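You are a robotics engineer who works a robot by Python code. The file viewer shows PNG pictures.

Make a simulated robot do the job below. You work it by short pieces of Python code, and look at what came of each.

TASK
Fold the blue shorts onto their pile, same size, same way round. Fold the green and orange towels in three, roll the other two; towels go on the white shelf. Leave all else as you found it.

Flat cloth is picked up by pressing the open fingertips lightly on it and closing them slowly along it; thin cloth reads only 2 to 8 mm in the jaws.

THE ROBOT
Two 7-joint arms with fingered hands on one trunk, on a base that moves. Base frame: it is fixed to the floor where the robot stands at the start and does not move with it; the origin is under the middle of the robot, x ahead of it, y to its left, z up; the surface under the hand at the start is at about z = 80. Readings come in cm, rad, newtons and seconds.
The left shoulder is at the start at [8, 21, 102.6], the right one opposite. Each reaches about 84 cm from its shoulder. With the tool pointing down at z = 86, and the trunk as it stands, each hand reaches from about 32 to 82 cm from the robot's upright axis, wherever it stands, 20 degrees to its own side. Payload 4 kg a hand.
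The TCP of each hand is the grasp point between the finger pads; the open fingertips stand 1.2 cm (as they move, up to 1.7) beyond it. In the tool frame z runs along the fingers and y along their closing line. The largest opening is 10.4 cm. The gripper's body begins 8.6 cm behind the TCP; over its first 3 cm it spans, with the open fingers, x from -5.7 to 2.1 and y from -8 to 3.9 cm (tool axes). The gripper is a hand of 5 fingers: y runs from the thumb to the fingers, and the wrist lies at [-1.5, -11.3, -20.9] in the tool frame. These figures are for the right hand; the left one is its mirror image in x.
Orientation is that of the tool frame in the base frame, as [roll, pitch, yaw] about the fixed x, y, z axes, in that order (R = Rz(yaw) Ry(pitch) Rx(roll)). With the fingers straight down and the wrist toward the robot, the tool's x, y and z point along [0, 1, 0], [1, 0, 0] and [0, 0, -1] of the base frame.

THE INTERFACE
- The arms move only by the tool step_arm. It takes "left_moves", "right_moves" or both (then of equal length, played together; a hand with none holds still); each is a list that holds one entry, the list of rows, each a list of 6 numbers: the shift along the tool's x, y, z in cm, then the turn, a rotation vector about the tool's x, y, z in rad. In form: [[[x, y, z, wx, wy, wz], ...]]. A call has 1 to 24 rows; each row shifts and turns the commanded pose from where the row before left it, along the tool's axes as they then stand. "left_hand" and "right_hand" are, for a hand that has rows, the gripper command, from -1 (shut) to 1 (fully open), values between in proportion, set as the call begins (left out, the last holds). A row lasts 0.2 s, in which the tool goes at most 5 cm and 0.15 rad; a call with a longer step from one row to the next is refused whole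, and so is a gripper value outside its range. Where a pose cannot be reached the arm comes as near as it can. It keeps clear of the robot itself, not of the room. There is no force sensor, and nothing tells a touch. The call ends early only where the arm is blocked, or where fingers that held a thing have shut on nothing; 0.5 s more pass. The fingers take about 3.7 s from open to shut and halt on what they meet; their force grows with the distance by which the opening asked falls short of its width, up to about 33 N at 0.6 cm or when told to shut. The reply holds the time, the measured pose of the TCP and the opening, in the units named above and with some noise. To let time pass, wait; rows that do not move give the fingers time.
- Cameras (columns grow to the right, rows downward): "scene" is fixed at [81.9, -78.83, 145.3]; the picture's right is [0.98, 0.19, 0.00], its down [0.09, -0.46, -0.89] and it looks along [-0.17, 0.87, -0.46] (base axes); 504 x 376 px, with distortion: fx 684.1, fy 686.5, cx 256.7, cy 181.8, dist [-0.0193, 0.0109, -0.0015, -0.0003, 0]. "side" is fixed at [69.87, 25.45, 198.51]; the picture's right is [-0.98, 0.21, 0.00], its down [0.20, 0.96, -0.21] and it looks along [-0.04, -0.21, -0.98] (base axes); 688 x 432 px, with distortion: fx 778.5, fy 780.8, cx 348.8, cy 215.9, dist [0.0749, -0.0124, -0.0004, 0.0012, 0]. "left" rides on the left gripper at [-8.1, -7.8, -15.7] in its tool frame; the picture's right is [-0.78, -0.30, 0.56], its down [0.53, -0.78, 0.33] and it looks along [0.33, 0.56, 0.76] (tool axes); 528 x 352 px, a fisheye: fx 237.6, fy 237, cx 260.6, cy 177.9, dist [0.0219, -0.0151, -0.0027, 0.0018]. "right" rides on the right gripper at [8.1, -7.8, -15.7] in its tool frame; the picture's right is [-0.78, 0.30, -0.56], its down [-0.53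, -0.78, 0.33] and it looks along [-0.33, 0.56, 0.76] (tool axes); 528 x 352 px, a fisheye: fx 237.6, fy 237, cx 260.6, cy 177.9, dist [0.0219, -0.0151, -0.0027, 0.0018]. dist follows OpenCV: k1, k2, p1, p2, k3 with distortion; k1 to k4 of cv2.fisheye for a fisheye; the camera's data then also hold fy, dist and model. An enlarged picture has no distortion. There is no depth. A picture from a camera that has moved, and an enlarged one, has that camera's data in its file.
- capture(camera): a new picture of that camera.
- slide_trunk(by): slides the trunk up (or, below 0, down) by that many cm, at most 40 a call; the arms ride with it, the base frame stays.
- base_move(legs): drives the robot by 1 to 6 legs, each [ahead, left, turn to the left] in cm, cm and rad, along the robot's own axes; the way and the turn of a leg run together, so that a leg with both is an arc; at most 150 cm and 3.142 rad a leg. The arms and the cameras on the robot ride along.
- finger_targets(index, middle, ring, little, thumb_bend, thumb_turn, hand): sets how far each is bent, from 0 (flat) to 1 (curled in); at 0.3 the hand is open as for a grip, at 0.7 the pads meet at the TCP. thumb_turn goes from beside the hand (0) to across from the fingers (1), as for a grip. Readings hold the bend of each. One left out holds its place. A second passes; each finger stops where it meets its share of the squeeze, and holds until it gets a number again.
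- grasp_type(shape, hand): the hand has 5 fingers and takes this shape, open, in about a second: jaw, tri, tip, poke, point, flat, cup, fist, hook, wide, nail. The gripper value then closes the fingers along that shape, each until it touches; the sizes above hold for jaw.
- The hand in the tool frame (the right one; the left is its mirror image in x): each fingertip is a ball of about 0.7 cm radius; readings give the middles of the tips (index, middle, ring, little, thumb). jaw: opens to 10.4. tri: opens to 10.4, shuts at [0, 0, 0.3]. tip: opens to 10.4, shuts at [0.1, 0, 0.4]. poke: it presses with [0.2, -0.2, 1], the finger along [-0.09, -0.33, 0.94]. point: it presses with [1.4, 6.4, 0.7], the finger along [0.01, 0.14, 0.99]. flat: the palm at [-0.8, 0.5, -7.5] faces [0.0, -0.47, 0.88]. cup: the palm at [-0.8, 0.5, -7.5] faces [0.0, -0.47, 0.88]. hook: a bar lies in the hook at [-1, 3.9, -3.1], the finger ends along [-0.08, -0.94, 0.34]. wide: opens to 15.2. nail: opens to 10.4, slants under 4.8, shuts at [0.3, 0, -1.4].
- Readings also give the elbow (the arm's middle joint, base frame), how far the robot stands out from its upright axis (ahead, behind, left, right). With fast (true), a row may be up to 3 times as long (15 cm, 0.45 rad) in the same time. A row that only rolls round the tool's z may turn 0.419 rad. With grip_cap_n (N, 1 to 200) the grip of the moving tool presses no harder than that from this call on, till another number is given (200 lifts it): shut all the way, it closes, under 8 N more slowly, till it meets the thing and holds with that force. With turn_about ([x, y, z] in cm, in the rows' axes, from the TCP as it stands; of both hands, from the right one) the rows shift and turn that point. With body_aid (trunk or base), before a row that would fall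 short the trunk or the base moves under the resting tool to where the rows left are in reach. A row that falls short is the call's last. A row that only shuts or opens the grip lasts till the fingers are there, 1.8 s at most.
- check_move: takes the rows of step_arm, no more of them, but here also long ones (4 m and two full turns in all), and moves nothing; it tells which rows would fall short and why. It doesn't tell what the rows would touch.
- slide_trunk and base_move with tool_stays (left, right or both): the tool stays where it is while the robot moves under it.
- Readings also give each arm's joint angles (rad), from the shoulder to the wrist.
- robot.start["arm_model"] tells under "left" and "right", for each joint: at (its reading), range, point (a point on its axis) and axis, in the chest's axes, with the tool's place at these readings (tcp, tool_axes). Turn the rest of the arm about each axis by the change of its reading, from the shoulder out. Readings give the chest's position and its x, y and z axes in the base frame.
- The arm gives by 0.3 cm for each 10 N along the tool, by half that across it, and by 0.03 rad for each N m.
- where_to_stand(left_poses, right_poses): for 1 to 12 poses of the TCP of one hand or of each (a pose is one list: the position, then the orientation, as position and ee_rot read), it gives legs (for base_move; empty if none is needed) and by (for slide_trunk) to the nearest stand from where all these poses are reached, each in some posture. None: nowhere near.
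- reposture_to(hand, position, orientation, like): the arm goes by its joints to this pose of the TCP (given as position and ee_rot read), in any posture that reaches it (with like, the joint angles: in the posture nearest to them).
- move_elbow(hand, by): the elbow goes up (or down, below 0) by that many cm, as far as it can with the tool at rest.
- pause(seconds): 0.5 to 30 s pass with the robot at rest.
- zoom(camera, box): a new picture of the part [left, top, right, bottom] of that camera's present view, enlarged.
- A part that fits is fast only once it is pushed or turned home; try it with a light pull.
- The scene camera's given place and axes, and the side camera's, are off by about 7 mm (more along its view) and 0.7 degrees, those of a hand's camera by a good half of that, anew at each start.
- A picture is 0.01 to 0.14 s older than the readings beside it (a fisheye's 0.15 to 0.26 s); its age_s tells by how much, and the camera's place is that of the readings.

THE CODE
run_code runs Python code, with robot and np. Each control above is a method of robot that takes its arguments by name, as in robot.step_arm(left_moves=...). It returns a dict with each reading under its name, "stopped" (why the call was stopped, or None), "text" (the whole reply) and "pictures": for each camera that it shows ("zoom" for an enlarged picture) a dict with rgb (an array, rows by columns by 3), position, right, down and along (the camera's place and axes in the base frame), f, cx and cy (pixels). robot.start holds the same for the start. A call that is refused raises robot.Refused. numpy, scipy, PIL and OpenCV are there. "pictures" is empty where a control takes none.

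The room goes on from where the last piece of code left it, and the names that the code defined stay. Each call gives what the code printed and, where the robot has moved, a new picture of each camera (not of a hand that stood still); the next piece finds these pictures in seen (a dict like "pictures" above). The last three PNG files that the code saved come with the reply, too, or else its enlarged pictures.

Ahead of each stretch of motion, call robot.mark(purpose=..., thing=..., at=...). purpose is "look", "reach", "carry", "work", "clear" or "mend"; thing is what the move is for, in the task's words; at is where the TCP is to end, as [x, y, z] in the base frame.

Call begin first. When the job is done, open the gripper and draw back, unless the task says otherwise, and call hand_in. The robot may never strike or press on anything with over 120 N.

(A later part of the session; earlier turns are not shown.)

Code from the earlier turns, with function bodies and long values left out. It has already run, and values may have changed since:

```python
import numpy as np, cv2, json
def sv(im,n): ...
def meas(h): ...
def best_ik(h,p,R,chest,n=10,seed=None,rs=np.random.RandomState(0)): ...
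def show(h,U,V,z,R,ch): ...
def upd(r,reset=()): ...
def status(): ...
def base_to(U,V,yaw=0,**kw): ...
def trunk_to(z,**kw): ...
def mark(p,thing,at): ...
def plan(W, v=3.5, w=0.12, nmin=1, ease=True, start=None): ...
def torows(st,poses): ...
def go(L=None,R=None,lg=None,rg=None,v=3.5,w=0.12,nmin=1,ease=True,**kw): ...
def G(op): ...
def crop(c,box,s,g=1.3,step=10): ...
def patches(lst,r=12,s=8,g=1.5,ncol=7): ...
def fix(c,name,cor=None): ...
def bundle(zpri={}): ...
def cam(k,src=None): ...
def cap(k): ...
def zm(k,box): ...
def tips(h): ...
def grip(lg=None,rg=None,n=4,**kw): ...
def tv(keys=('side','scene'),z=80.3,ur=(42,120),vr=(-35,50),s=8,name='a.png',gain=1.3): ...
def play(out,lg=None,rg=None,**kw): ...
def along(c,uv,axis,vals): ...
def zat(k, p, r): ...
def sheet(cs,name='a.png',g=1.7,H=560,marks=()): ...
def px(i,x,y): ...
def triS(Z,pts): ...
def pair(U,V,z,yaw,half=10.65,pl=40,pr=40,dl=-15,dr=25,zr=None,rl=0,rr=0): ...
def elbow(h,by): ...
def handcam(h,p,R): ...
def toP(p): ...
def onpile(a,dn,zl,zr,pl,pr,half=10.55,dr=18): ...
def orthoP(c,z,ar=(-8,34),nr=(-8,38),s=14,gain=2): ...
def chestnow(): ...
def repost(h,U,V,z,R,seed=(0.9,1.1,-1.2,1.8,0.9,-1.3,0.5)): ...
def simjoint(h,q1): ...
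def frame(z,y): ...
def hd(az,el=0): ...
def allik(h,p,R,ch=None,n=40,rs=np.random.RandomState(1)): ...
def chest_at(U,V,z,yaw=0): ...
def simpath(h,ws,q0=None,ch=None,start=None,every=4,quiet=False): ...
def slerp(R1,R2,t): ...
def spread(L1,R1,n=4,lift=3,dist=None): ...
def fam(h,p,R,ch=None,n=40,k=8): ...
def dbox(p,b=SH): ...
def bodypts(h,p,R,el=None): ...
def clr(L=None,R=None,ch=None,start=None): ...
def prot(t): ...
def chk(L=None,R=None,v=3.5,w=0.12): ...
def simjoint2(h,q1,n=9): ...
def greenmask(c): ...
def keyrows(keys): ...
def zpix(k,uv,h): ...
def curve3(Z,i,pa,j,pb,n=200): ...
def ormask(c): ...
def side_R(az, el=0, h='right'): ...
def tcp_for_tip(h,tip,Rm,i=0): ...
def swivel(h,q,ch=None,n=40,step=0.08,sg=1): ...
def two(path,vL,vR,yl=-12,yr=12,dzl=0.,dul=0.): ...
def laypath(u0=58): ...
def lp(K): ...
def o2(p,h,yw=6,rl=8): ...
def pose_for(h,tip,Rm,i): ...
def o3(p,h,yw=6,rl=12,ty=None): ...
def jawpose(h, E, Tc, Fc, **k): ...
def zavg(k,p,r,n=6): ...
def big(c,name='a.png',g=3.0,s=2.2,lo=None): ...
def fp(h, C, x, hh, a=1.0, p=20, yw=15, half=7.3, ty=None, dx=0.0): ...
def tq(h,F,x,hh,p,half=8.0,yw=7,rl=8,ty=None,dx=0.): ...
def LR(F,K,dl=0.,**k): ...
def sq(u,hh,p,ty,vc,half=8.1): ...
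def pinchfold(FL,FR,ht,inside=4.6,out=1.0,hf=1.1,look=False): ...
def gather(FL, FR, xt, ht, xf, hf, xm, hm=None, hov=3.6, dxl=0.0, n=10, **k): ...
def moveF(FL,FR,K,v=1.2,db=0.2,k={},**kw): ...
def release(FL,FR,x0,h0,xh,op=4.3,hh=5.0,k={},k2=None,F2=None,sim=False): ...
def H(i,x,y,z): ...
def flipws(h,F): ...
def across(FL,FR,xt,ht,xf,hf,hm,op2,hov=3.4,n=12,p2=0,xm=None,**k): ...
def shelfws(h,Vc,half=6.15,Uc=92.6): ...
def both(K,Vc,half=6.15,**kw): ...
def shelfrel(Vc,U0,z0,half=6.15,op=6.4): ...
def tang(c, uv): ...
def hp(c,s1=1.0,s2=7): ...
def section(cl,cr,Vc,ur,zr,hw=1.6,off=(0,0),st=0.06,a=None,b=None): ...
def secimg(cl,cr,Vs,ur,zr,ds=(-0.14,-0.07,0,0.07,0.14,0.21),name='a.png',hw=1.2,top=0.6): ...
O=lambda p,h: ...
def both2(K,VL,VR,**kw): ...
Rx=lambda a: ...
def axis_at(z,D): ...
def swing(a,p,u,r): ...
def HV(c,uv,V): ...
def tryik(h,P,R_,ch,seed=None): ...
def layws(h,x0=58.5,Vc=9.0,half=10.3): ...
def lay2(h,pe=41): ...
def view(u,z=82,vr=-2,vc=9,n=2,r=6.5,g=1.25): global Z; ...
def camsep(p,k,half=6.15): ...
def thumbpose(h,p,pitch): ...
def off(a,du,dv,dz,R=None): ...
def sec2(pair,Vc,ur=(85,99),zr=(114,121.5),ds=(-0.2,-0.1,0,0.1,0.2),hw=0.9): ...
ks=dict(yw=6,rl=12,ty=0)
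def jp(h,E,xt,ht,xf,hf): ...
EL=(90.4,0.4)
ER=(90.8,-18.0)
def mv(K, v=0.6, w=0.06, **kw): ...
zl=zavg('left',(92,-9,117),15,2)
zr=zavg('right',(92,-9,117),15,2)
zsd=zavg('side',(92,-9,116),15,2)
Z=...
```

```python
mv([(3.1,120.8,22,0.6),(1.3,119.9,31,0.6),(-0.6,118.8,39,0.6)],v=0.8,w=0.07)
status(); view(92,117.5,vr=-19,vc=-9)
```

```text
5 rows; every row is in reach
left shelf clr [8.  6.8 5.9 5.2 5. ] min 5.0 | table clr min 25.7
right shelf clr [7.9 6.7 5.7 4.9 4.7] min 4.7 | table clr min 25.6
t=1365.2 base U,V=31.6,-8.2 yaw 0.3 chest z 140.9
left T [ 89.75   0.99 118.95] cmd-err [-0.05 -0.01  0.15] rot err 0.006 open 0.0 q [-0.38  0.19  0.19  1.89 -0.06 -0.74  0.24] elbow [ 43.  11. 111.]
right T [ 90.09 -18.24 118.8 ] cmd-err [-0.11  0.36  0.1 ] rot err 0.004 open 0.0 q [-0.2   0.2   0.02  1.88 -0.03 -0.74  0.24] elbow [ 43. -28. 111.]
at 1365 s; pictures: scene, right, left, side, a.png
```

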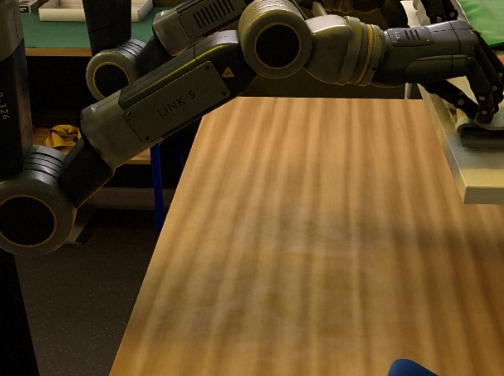

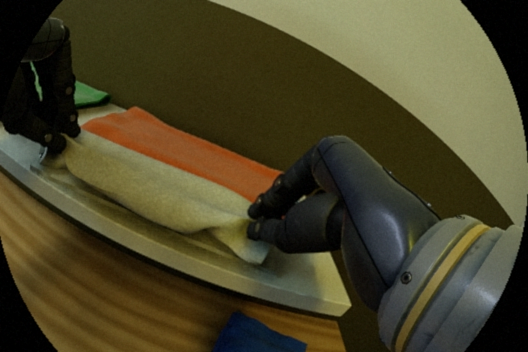

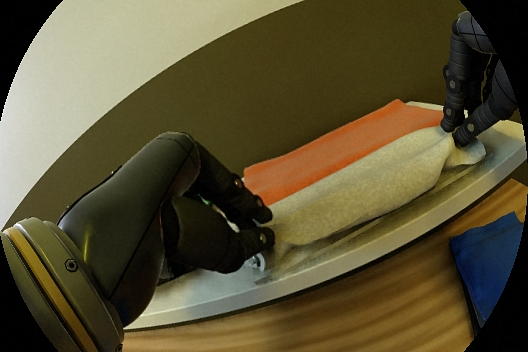

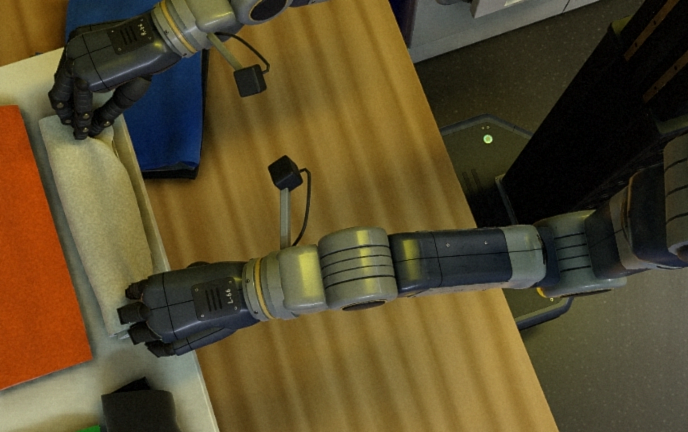

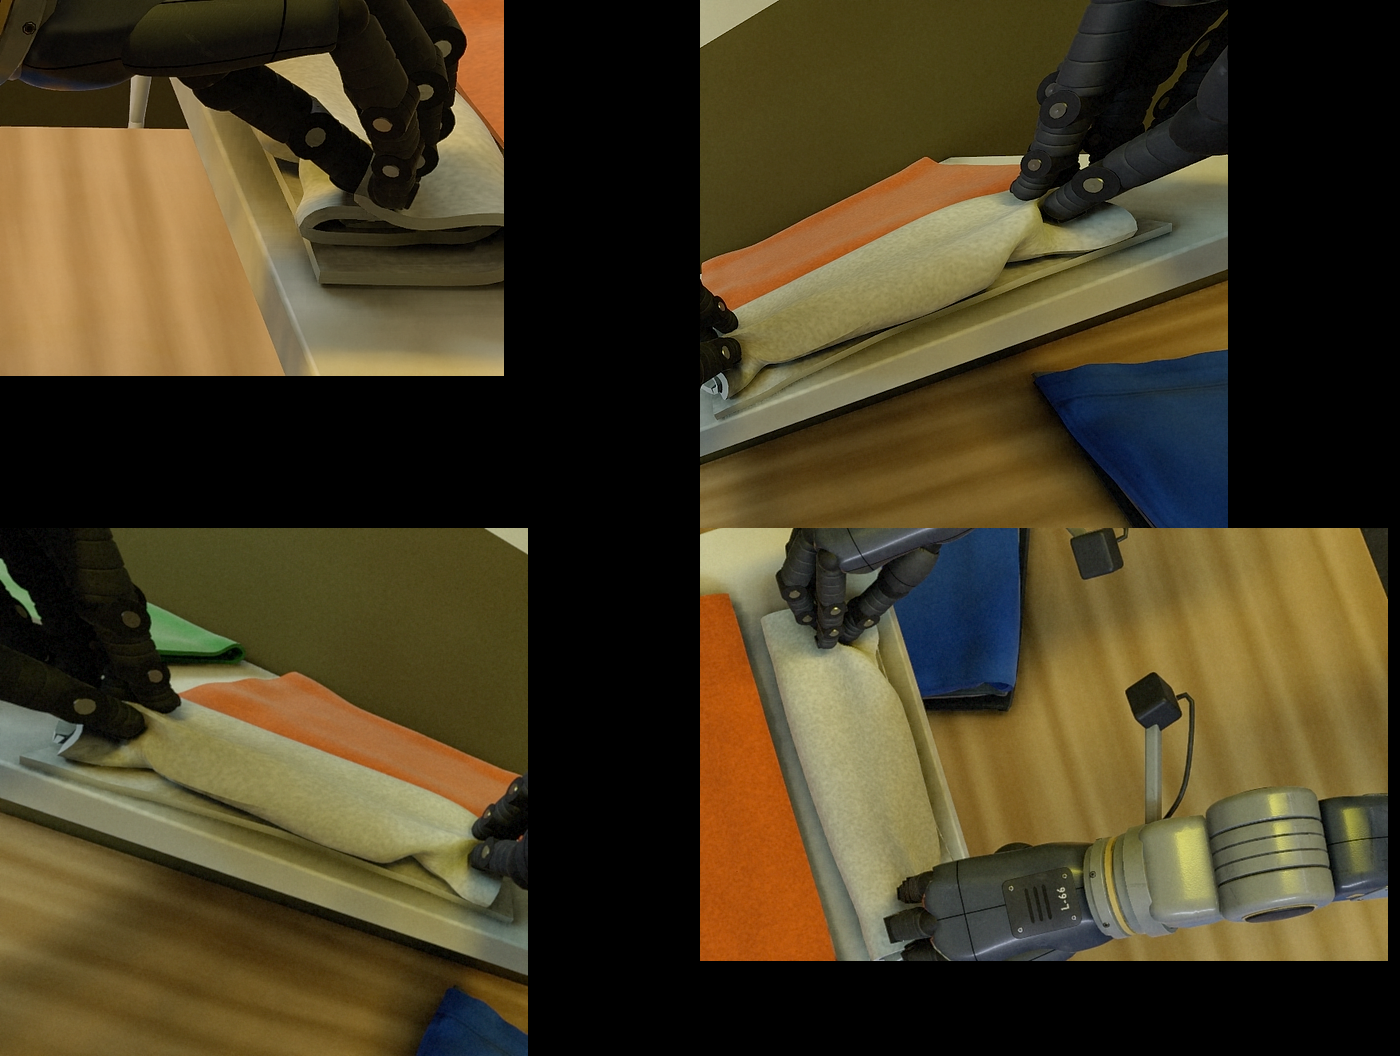

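```python
mv([(0.6,118.9,39,0.6)],v=0.5,w=0.07)
status(); print(tips('left').round(1)); print(tips('right').round(1)); view(92,117.5,vr=-19,vc=-9)
```

```text
2 rows; every row is in reach
left shelf clr [4.7 4.5] min 4.5 | table clr min 25.8
right shelf clr [4.4 4.2] min 4.2 | table clr min 25.7
t=1366.3 base U,V=31.6,-8.2 yaw 0.3 chest z 140.9
left T [ 90.88   0.98 119.05] cmd-err [-0.12 -0.02  0.15] rot err 0.005 open 0.0 q [-0.37  0.23  0.19  1.85 -0.05 -0.74  0.22] elbow [ 44.  11. 111.]
right T [ 91.21 -18.22 118.94] cmd-err [-0.19  0.38  0.14] rot err 0.005 open 0.0 q [-0.19  0.23  0.02  1.85 -0.02 -0.74  0.23] elbow [ 45. -28. 111.]
[[ 91.4   0.4 119.1]
 [ 91.3   2.  118.5]
 [ 91.2   3.7 118.5]
 [ 90.7   5.5 119.1]
 [ 90.1   0.7 118.1]]
[[ 92.  -17.6 119.2]
 [ 92.  -19.1 118.8]
 [ 91.4 -20.9 118.4]
 [ 91.1 -22.6 118.9]
 [ 90.9 -18.1 118. ]]
at 1366 s; pictures: scene, right, left, side, a.png
```

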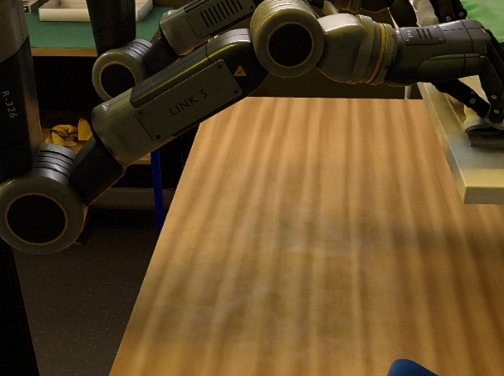

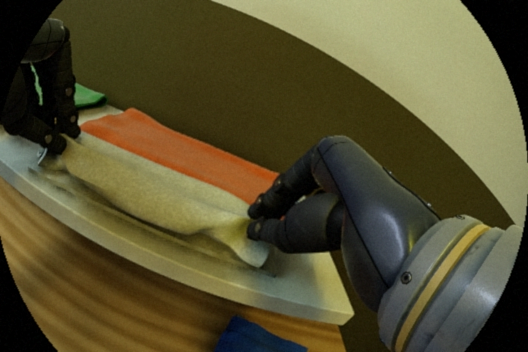

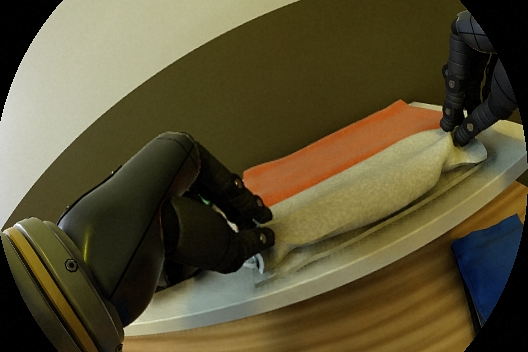

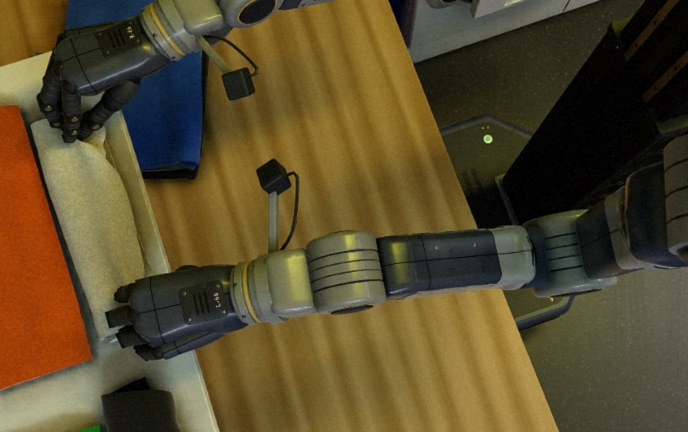

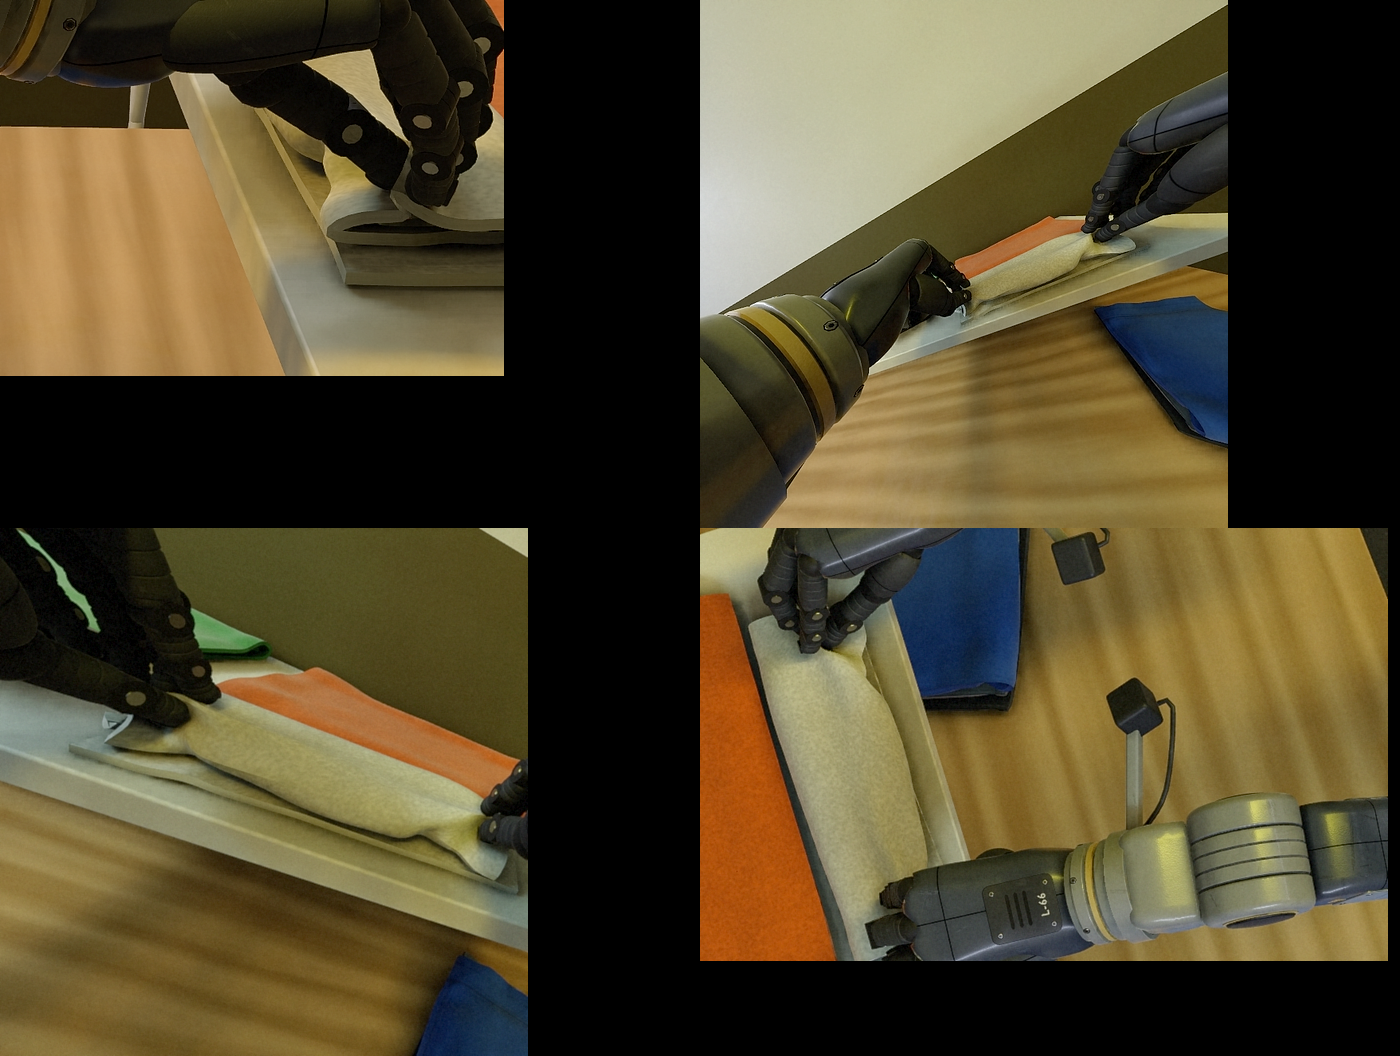

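```python
E2L=(90.4,1.0); E2R=(90.8,-18.6)
mark('clear','white towel',(79,-19.5,128))
Ls=[jp('left',E2L,-0.1,3.65,3.3,6.25)]; Rs=[jp('right',E2R,-0.1,3.6,3.3,6.2)]
print(np.round(Ls[0][:3],1),np.round(Rs[0][:3],1))
if chk(L=Ls,R=Rs) and clr(L=Ls,R=Rs)>2: go(L=Ls,R=Rs,nmin=6,ease=False,lg=G(3.0),rg=G(3.0))
print(tips('left').round(1)); print(tips('right').round(1)); view(92,117.5,vr=-19,vc=-9)
```

```text
[ 91.8   1.1 120. ] [ 92.2 -18.7 119.9]
2 rows; every row is in reach
left shelf clr [4.9 5.4] min 4.9 | table clr min 26.1
right shelf clr [4.7 5.3] min 4.7 | table clr min 26.0
[[ 93.7   0.6 121.1]
 [ 93.9   2.4 120.7]
 [ 93.8   3.9 120.8]
 [ 93.4   5.7 121.4]
 [ 90.1   1.1 118.3]]
[[ 94.1 -18.  121.1]
 [ 94.3 -19.6 120.8]
 [ 94.2 -21.2 120.8]
 [ 93.9 -23.  121.5]
 [ 90.4 -18.3 118.4]]
at 1368 s; pictures: scene, right, left, side, a.png
```

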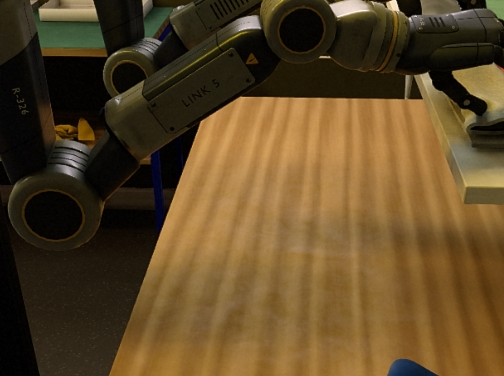

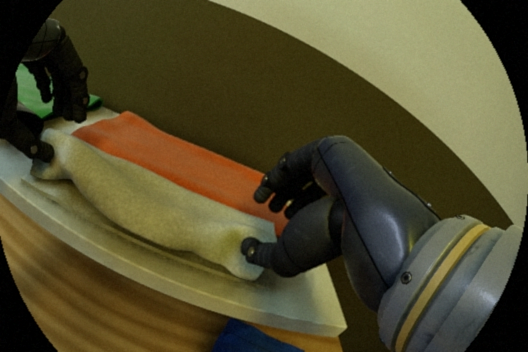

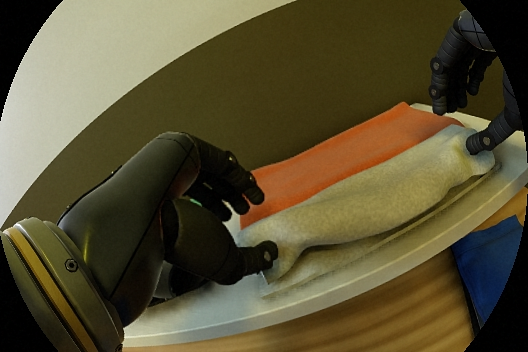

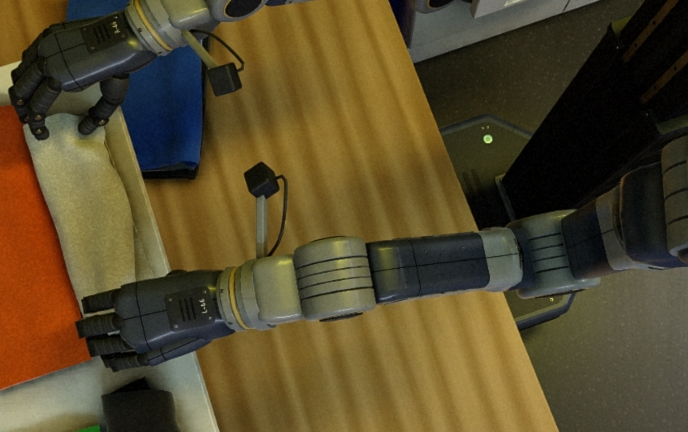

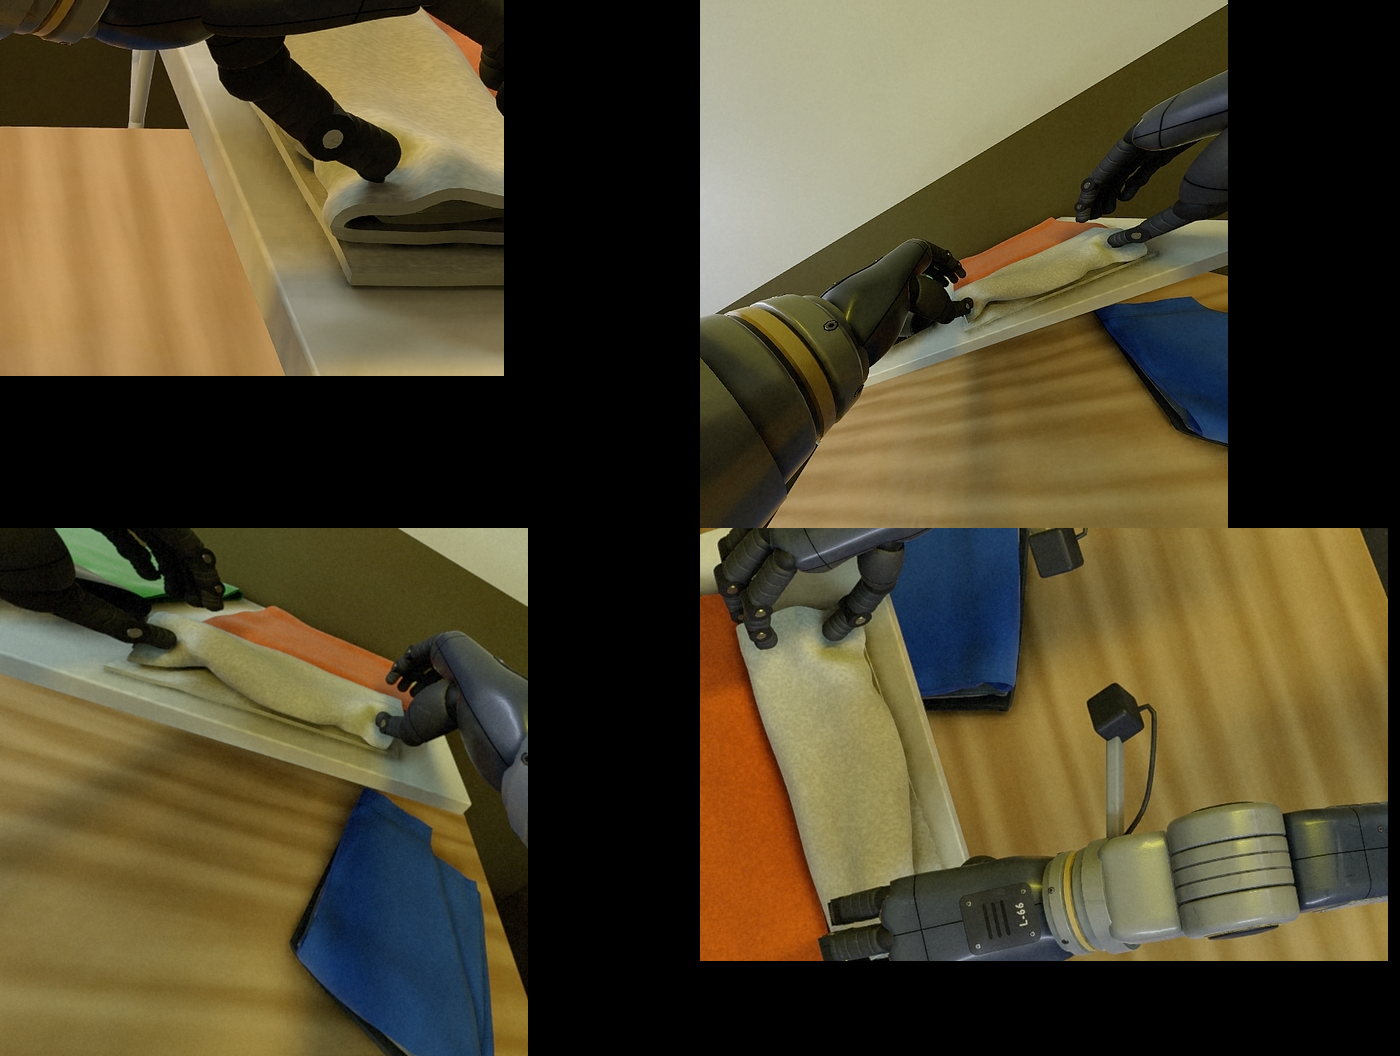

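```python
Ls=[jp('left',E2L,-1.4,5.6,2.9,8.3),jp('left',E2L,-6,9.3,0.3,12.3),(78,2,128,O(22,'left'))]
Rs=[jp('right',E2R,-1.4,5.6,2.9,8.3),jp('right',E2R,-6,9.3,0.3,12.3),(78,-20,128,O(22,'right'))]
if chk(L=Ls,R=Rs) and clr(L=Ls,R=Rs)>2: go(L=Ls,R=Rs,v=1.4,w=0.07,nmin=14,lg=1,rg=1)
status(); view(92,117,vr=-19,vc=-9)
```

```text
7 rows; every row is in reach
left shelf clr [ 6.8  9.6 13.  14.6 15.5 16.5 17. ] min 6.8 | table clr min 26.7
right shelf clr [ 6.7  9.5 12.8 14.6 15.5 16.4 17. ] min 6.7 | table clr min 26.6
t=1371.5 base U,V=31.6,-8.2 yaw 0.3 chest z 141.0
left T [ 77.94   2.16 128.04] cmd-err [-0.06  0.16  0.04] rot err 0.005 open 9.6 q [-0.34  0.5   0.22  2.3   0.07 -1.75  0.11] elbow [ 52.   8. 114.]
right T [ 77.88 -19.86 128.03] cmd-err [-0.12  0.14  0.03] rot err 0.006 open 9.83 q [-0.13  0.48  0.05  2.31  0.16 -1.75  0.17] elbow [ 52. -28. 114.]
at 1374 s; pictures: scene, right, left, side, a.png
```

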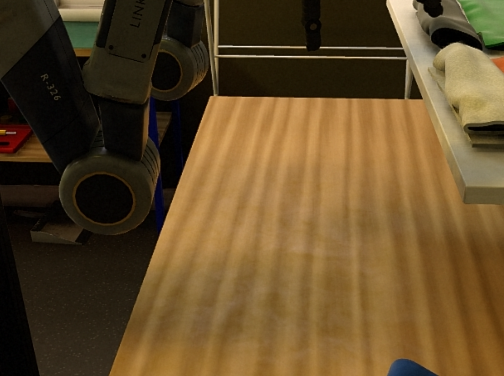

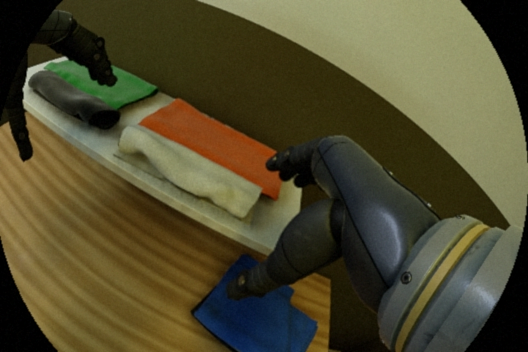

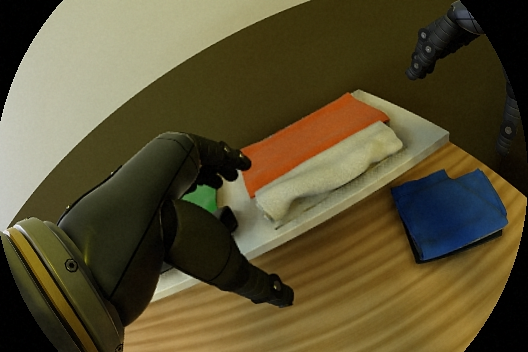

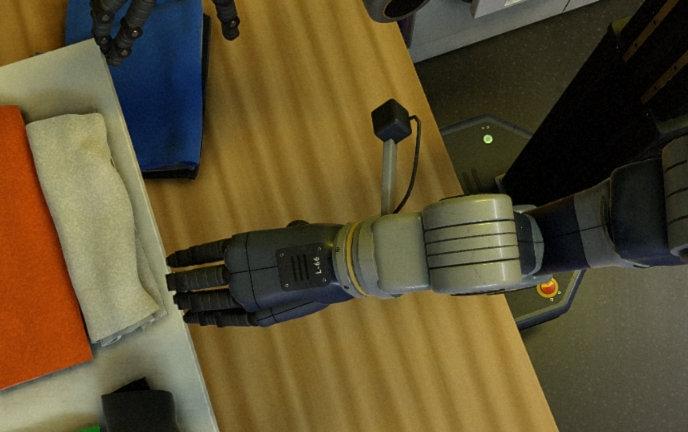

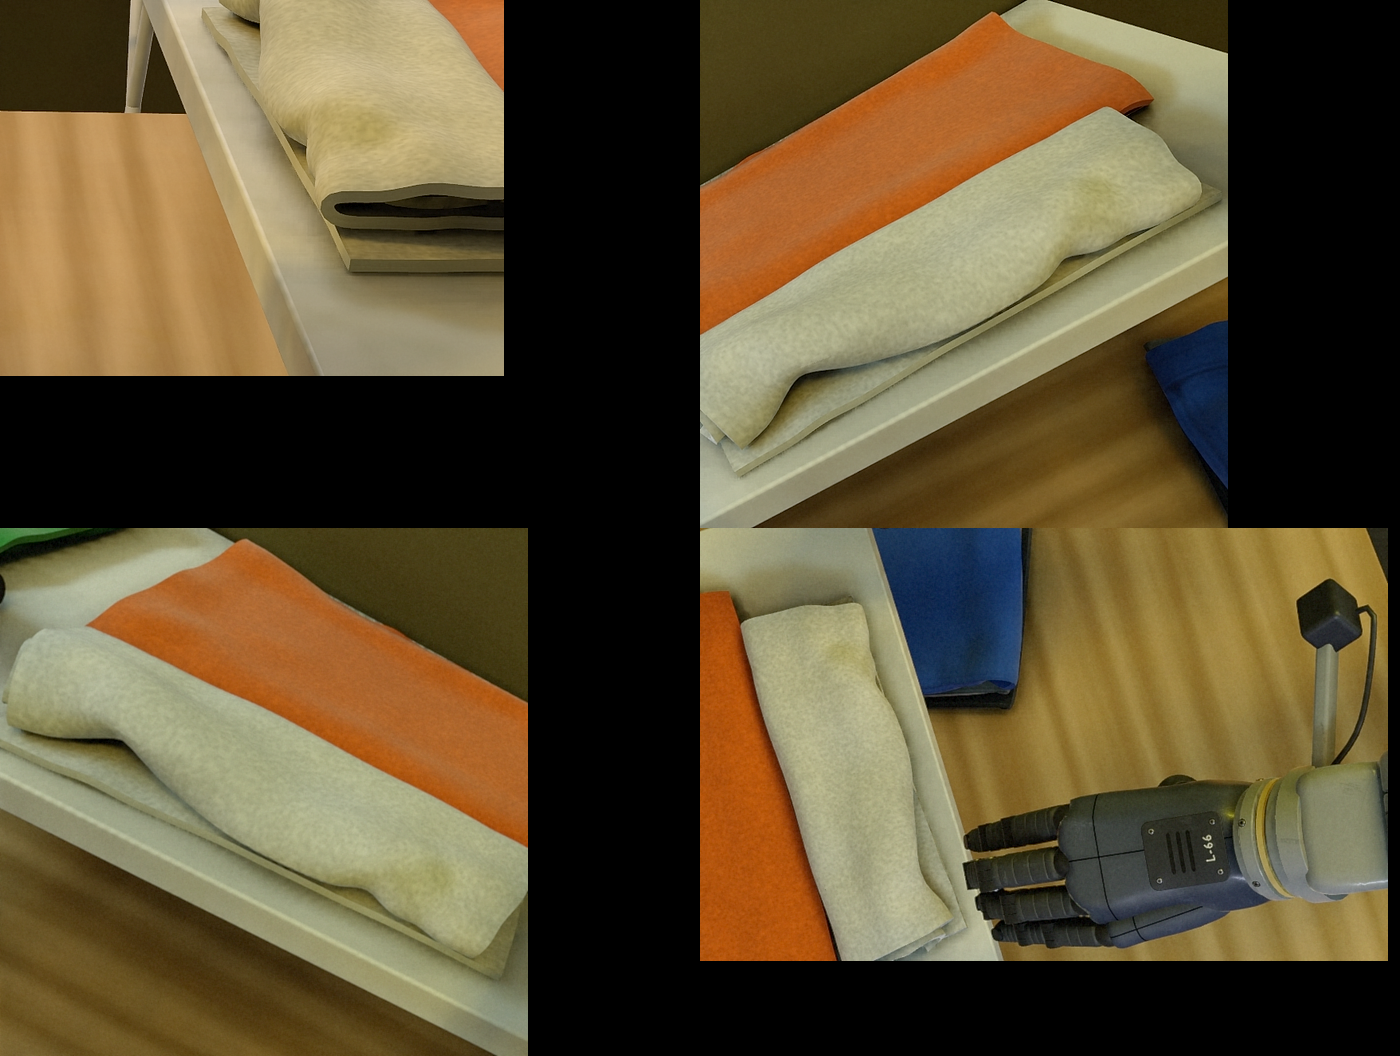

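```python
PP={}
for nm,v in (('L',-0.5),('M',-9),('R',-18)):
    PP[nm]=(zavg('left',(92,v,117),8,2),zavg('right',(92,v,117),8,2))
ims=[sec2(PP[k],v,ur=(86,100),ds=(-0.1,0,0.1)) for k,v in (('L',1.7),('L',-0.8),('L',-3.5),('M',-6.5),('M',-9),('M',-12),('R',-15),('R',-17.5),('R',-19.5))]
sv(np.vstack([np.hstack(ims[i:i+3]) for i in (0,3,6)]),'a.png')
zsd=zavg('side',(98,-5,116),24,2)
tv([zsd],z=116.5,ur=(82,112),vr=(-30,22),s=22,gain=1.2,name='b.png')
```

```text
1.7 [0.83, 0.91, 0.55]
-0.8 [0.87, 0.91, 0.38]
-3.5 [0.81, 0.92, 0.59]
-6.5 [0.77, 0.89, 0.5]
-9 [0.88, 0.97, 0.49]
-12 [0.72, 0.95, 0.53]
-15 [0.75, 0.93, 0.58]
-17.5 [0.85, 0.93, 0.48]
-19.5 [0.71, 0.92, 0.47]
at 1385 s; pictures: a.png, b.png
```

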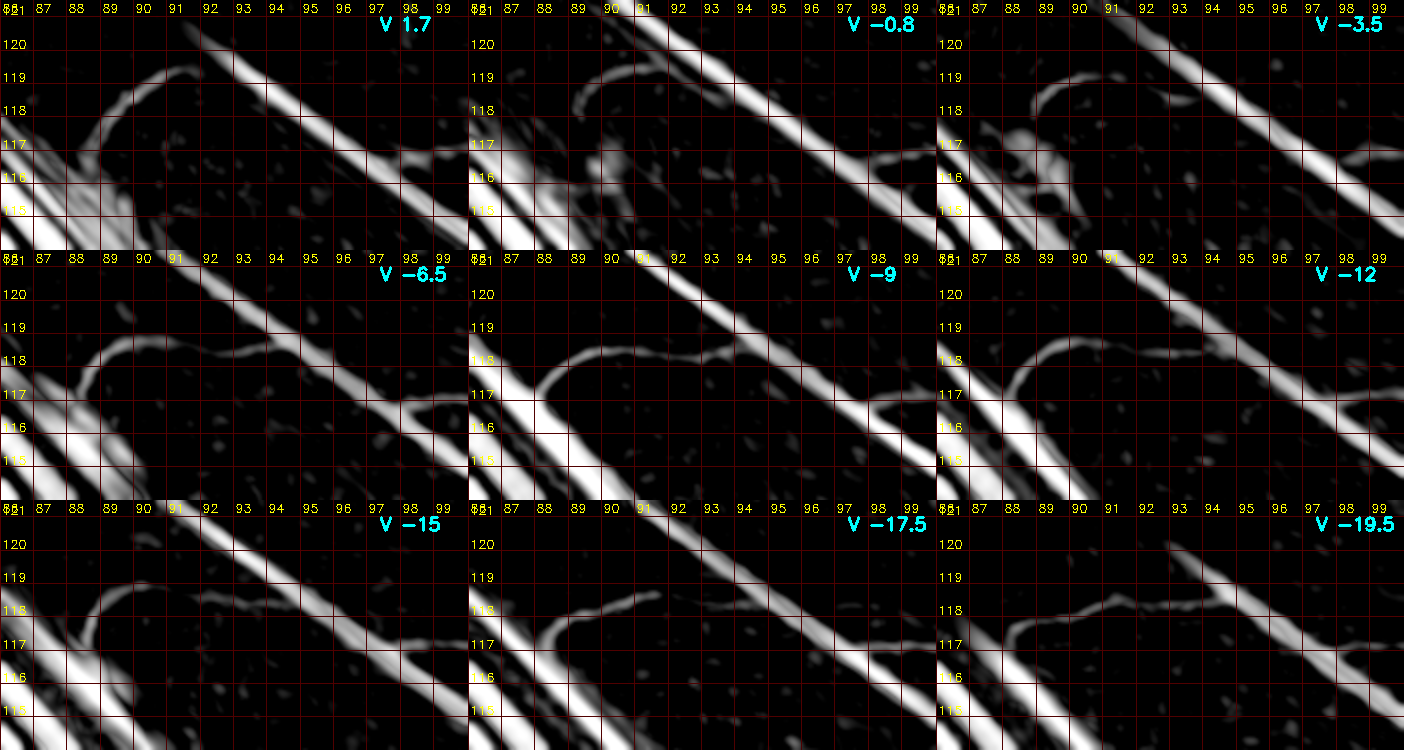

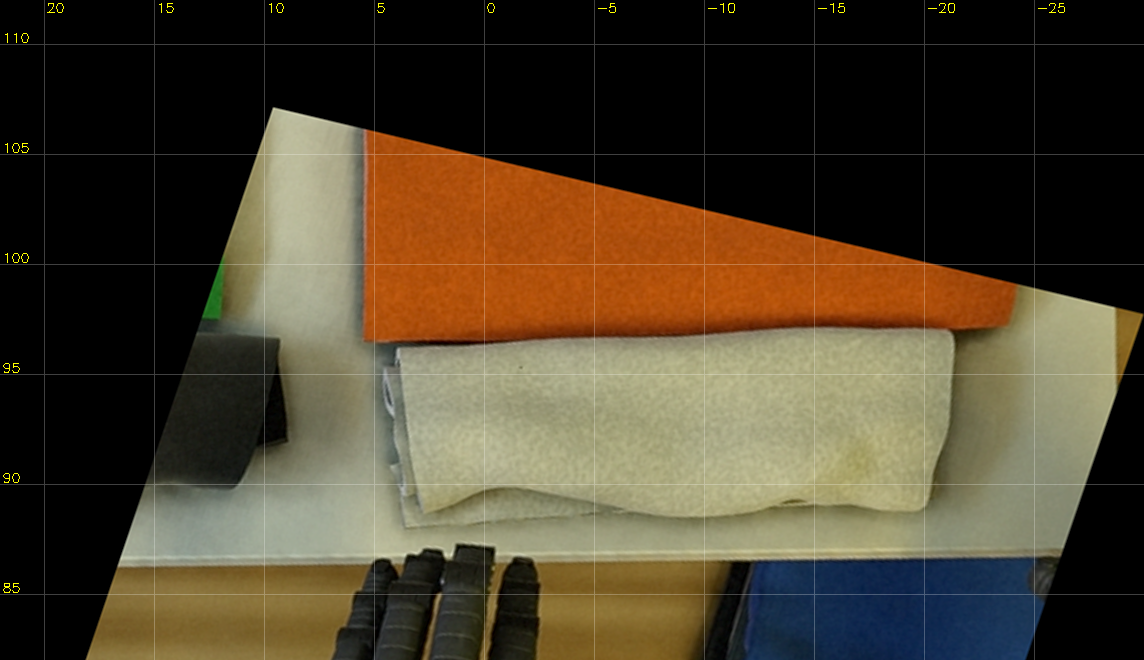

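```python
import shutil, time, os
print(os.cpu_count(), shutil.which('gcc'), shutil.which('cc'))
try:
    import numba; print('numba',numba.__version__)
except Exception as e: print(e)
Z=[zavg('scene',(92,10,117),6,3),zavg('right',(92,20,117),12,2),zavg('scene',(91,-19,117),5,3),zavg('right',(92,3,117),6,2)]; sheet(Z,g=1.8)
```

```text
2 None None
No module named 'numba'
at 1391 s; pictures: a.png
```

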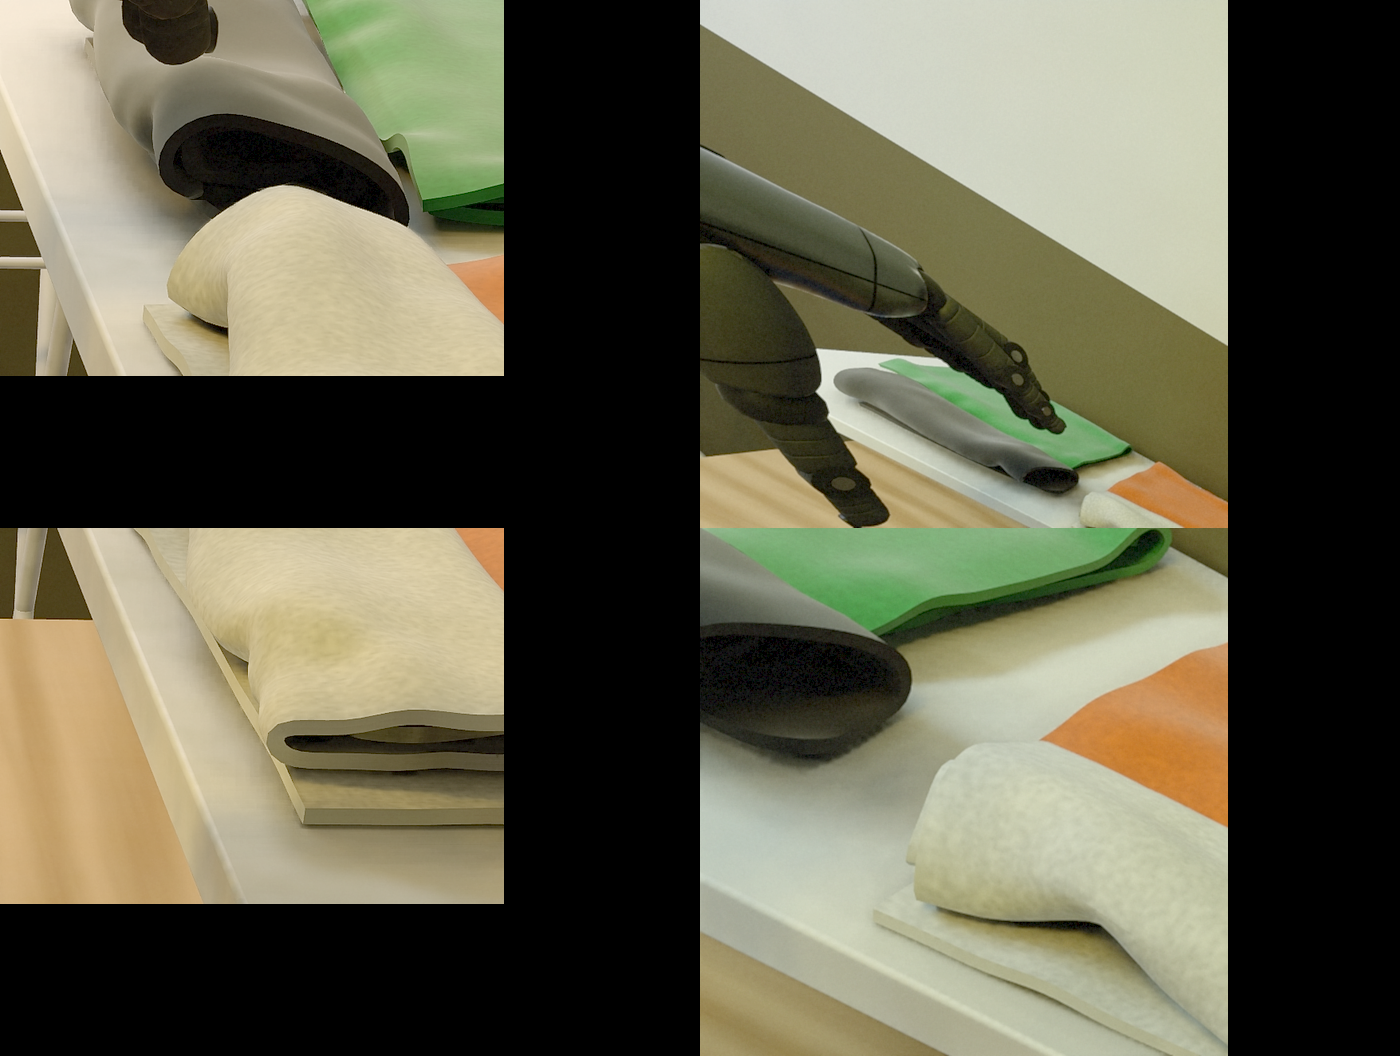

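```python
class Strip:
    def __init__(s,X,Lg=2.6,t=0.6,muc=0.7,mut=0.5,muh=1.0,Ltot=35.5):
        s.X=np.array(X,float); s.n=len(X); s.l=Ltot/(s.n-1); s.V=np.zeros_like(s.X); s.t=t; s.g=981.; s.B=981*Lg**3
        s.m=np.full(s.n,s.l); s.m[[0,-1]]=s.l*0.6; s.muc,s.mut,s.muh=muc,mut,muh
        s.ks=4e6; s.kc=4e5; s.dt=4e-4; s.ut=np.zeros(s.n); s.uc=np.zeros((s.n,s.n-1)); s.uh=None; s.k=0
        i,j=np.meshgrid(np.arange(s.n),np.arange(s.n-1),indexing='ij'); s.ok=(j<i-2)|(j>i+1); s.Fh=np.zeros(2)
    def copy(s):
        import copy; return copy.deepcopy(s)
    def pairs(s):
        X=s.X; E=X[1:]-X[:-1]; D=X[:,None]-X[None,:-1]; a=np.clip((D*E).sum(2)/(E*E).sum(1),0,1); d=np.linalg.norm(D-a[...,None]*E,axis=2)
        s.I,s.J=np.nonzero(s.ok&(d<s.t+0.45)); keep=np.zeros_like(s.ok); keep[s.I,s.J]=True; s.uc[~keep]=0
    def step(s,C=None,CV=None,r=0.8):
        X,V,dt=s.X,s.V,s.dt
        if s.k%10==0: s.pairs()
        s.k+=1
        F=np.zeros_like(X); F[:,1]-=s.m*s.g; F-=s.m[:,None]*V*6
        E=X[1:]-X[:-1]; Ln=np.hypot(E[:,0],E[:,1]); Tn=E/Ln[:,None]; Nn=np.stack([-Tn[:,1],Tn[:,0]],1); dV=V[1:]-V[:-1]
        f=(s.ks*(Ln-s.l)+300*(dV*Tn).sum(1))[:,None]*Tn
        th=np.arctan2(Tn[:-1,0]*Tn[1:,1]-Tn[:-1,1]*Tn[1:,0],(Tn[:-1]*Tn[1:]).sum(1)); om=(dV*Nn).sum(1)/Ln
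        M=s.B/s.l*th+60*(om[1:]-om[:-1]); Q=np.zeros(s.n-1); Q[1:]+=M; Q[:-1]-=M
        f=f+(Q/Ln)[:,None]*Nn; F[:-1]+=f; F[1:]-=f
        pen=0.25-X[:,1]; N=np.where(pen>0,np.maximum(s.kc*pen-150*V[:,1],0),0); s.ut+=V[:,0]*dt; lim=s.mut*N/s.kc; s.ut=np.clip(s.ut,-lim,lim); F[:,1]+=N; F[:,0]-=s.kc*s.ut
        I,J=s.I,s.J
        if len(I):
            D=X[I]-X[J]; a=np.clip((D*Tn[J]).sum(1)/Ln[J],0,1); D=D-a[:,None]*E[J]; d=np.hypot(D[:,0],D[:,1])+1e-9; n=D/d[:,None]; tt=np.stack([-n[:,1],n[:,0]],1)
            vr=V[I]-V[J]-a[:,None]*dV[J]; N=np.where(d<s.t,np.maximum(s.kc*0.6*(s.t-d)-60*(vr*n).sum(1),0),0)
            u=s.uc[I,J]+(vr*tt).sum(1)*dt; lim=s.muc*N/(s.kc*0.6); u=np.clip(u,-lim,lim); s.uc[I,J]=u
            f=N[:,None]*n-(s.kc*0.6*u)[:,None]*tt
            for c in (0,1): F[:,c]+=np.bincount(I,f[:,c],s.n)-np.bincount(J,f[:,c]*(1-a),s.n)-np.bincount(J+1,f[:,c]*a,s.n)
        if C is not None:
            if s.uh is None or s.uh.shape[0]!=len(C): s.uh=np.zeros((len(C),s.n-1))
            D=C[:,None]-X[None,:-1]; a=np.clip((D*Tn).sum(2)/Ln,0,1); D=D-a[...,None]*E; d=np.hypot(D[...,0],D[...,1]); rr=np.broadcast_to(r,len(C))[:,None]+0.22
            hit=d<rr; s.uh[~hit]=0; I,J=np.nonzero(hit); s.Fh=np.zeros(2)
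            if len(I):
                a=a[I,J]; n=D[I,J]/d[I,J][:,None]; tt=np.stack([-n[:,1],n[:,0]],1); vr=CV[I]-V[J]-a[:,None]*dV[J]
                N=np.maximum(s.kc*0.5*(rr[I,0]-d[I,J])-40*(vr*n).sum(1),0); u=s.uh[I,J]+(vr*tt).sum(1)*dt; lim=s.muh*N/(s.kc*0.5); u=np.clip(u,-lim,lim); s.uh[I,J]=u
                f=N[:,None]*n-(s.kc*0.5*u)[:,None]*tt; s.Fh=f.sum(0)/981
                for c in (0,1): F[:,c]-=np.bincount(J,f[:,c]*(1-a),s.n)+np.bincount(J+1,f[:,c]*a,s.n)
        V+=F/s.m[:,None]*dt; X+=V*dt
    def run(s,Tt,C0=None,C1=None,r=0.8,rec=None,every=0.25):
        n=max(1,int(Tt/s.dt)); CV=None if C0 is None else (C1-C0)/Tt
        for k in range(n):
            C=None if C0 is None else C0+(C1-C0)*(k+1)/n
            s.step(C,CV,r)
            if rec is not None and ((k+1)%int(every/s.dt)==0 or k==n-1): rec.append((s.X.copy(),C,r,s.info()))
    def info(s):
        E=np.diff(s.X,axis=0); a=np.unwrap(np.arctan2(E[:,1],E[:,0])); up=s.X[:,1]>0.6; i0=max(0,np.argmax(up)-1)
        return 'w%.1f h%.1f t%.2f F%.0f'%(np.ptp(s.X[i0:,0])+0.45,s.X[:,1].max()+0.22,(a[-1]-a[0])/2/np.pi,s.Fh[1])
def drawrec(rec,name='a.png',cols=5,W=26,sc=10,Hh=9):
    ims=[]
    for X,C,r,txt in rec:
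        im=np.full((int(Hh*sc)+18,int(W*sc),3),255,np.uint8); x0=X[-12:,0].mean()-W/2
        P=lambda p:(int((p[0]-x0)*sc*16),int((Hh-0.5-p[1])*sc*16+18*16))
        cv2.line(im,P((x0,0)),P((x0+W,0)),(150,100,0),1,16,4)
        if C is not None:
            for c,q in zip(C,np.broadcast_to(r,len(C))): cv2.circle(im,P(c),int(q*sc*16),(90,90,90),-1,16,4)
        for i in range(len(X)-1): cv2.line(im,P(X[i]),P(X[i+1]),(int(255*i/len(X)),60,int(255-255*i/len(X))),3,16,4)
        cv2.putText(im,'x%.1f '%(x0+W/2)+txt,(2,12),0,0.42,(0,0,0),1); im[:,-1]=0; im[-1]=0; ims.append(im)
    while len(ims)%cols: ims.append(ims[0]*0+255)
    sv(np.vstack([np.hstack(ims[i:i+cols]) for i in range(0,len(ims),cols)]),name)
def resample(P,n=29,Lt=35.5):
    P=np.array(P,float); d=np.r_[0,np.cumsum(np.linalg.norm(np.diff(P,axis=0),axis=1))]; q=np.linspace(0,Lt,n); assert d[-1]>=Lt,d[-1]
    return np.stack([np.interp(q,d,P[:,0]),np.interp(q,d,P[:,1])],1)
def arc(cx,cy,r,a0,a1): a=np.radians(np.linspace(a0,a1,12)); return list(zip(cx+r*np.cos(a),cy+r*np.sin(a)))
t0=time.time(); rec=[]
for Lg in (2.0,2.4,2.8):
    s_=Strip(resample([(-16,0.25)]+arc(5,1.5,1.25,-90,90)+[(-8,2.75)]),Lg=Lg); s_.run(0.8,rec=rec,every=1)
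    X0=resample([(-3.6,0.25)]+arc(2.2,1.95,1.7,-90,90)+arc(-2.4,2.3,1.35,90,270)+arc(1.6,1.95,1.0,-90,90)+arc(-1.6,2.3,0.65,90,270)+[(3,1.65)])
    s_=Strip(X0,Lg=Lg); s_.run(0.8,rec=rec,every=1)
drawrec(rec,cols=2,sc=18); print(time.time()-t0)
```

```text
1.357980489730835
at 1391 s; pictures: a.png
```

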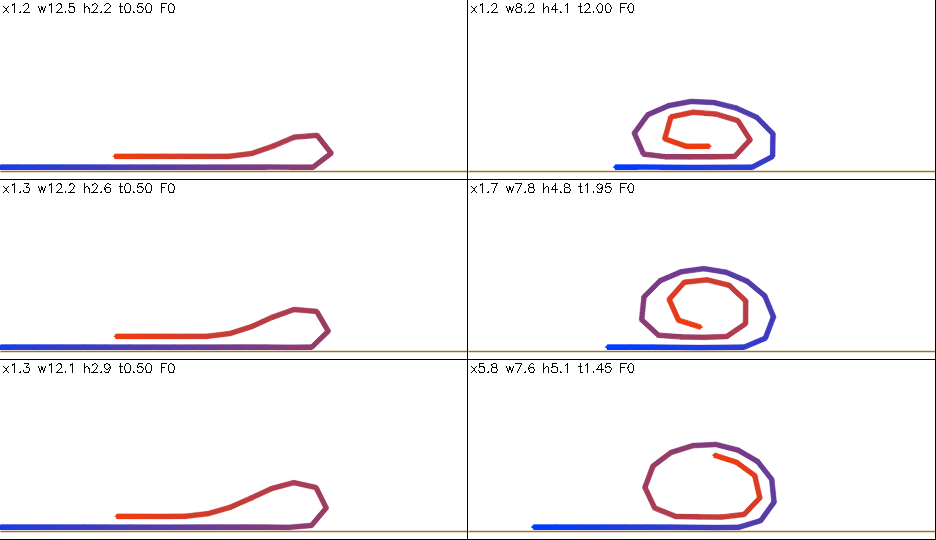

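```python
def plate(xt,ht,sl=5,Lp=10):
    # tip at xt, underside height ht at the tip; rises toward the wrist (-x) by sl degrees
    q=np.linspace(0,Lp,int(Lp/0.7)+1); a=np.radians(sl); return np.stack([xt-q*np.cos(a),ht+0.8+q*np.sin(a)],1)
def cx(s):
    up=s.X[:,1]>0.6; return s.X[up,0].mean()
def stroke(s,h,adv,rec,sl=0,Lp=10,start=8.0,lift=True,v=14,every=0.5):
    c=cx(s); xt=c+start; h0=h-start*np.tan(np.radians(sl)); h1=h-(start-adv)*np.tan(np.radians(sl))
    A=plate(xt,h0+2.5,sl,Lp); B_=plate(xt,h0,sl,Lp); C=plate(xt-2*adv,h1,sl,Lp); D=plate(xt-2*adv,h1+2.5,sl,Lp)
    s.run(0.3,A,B_); s.run(2*adv/v,B_,C,rec=rec,every=every); s.run(0.3,C,D); s.run(0.8,rec=rec,every=5)
t0=time.time(); rec=[]
base={}
for Lg in (1.5,1.8):
    s_=Strip(X0,Lg=Lg); s_.run(0.8,rec=rec,every=1); base[Lg]=s_.copy()
    for k in range(3): stroke(s_,3.1+0.15*k,6.8,rec)
drawrec(rec,cols=5,sc=11); print(time.time()-t0)
```

```text
6.197421550750732
at 1391 s; pictures: a.png
```

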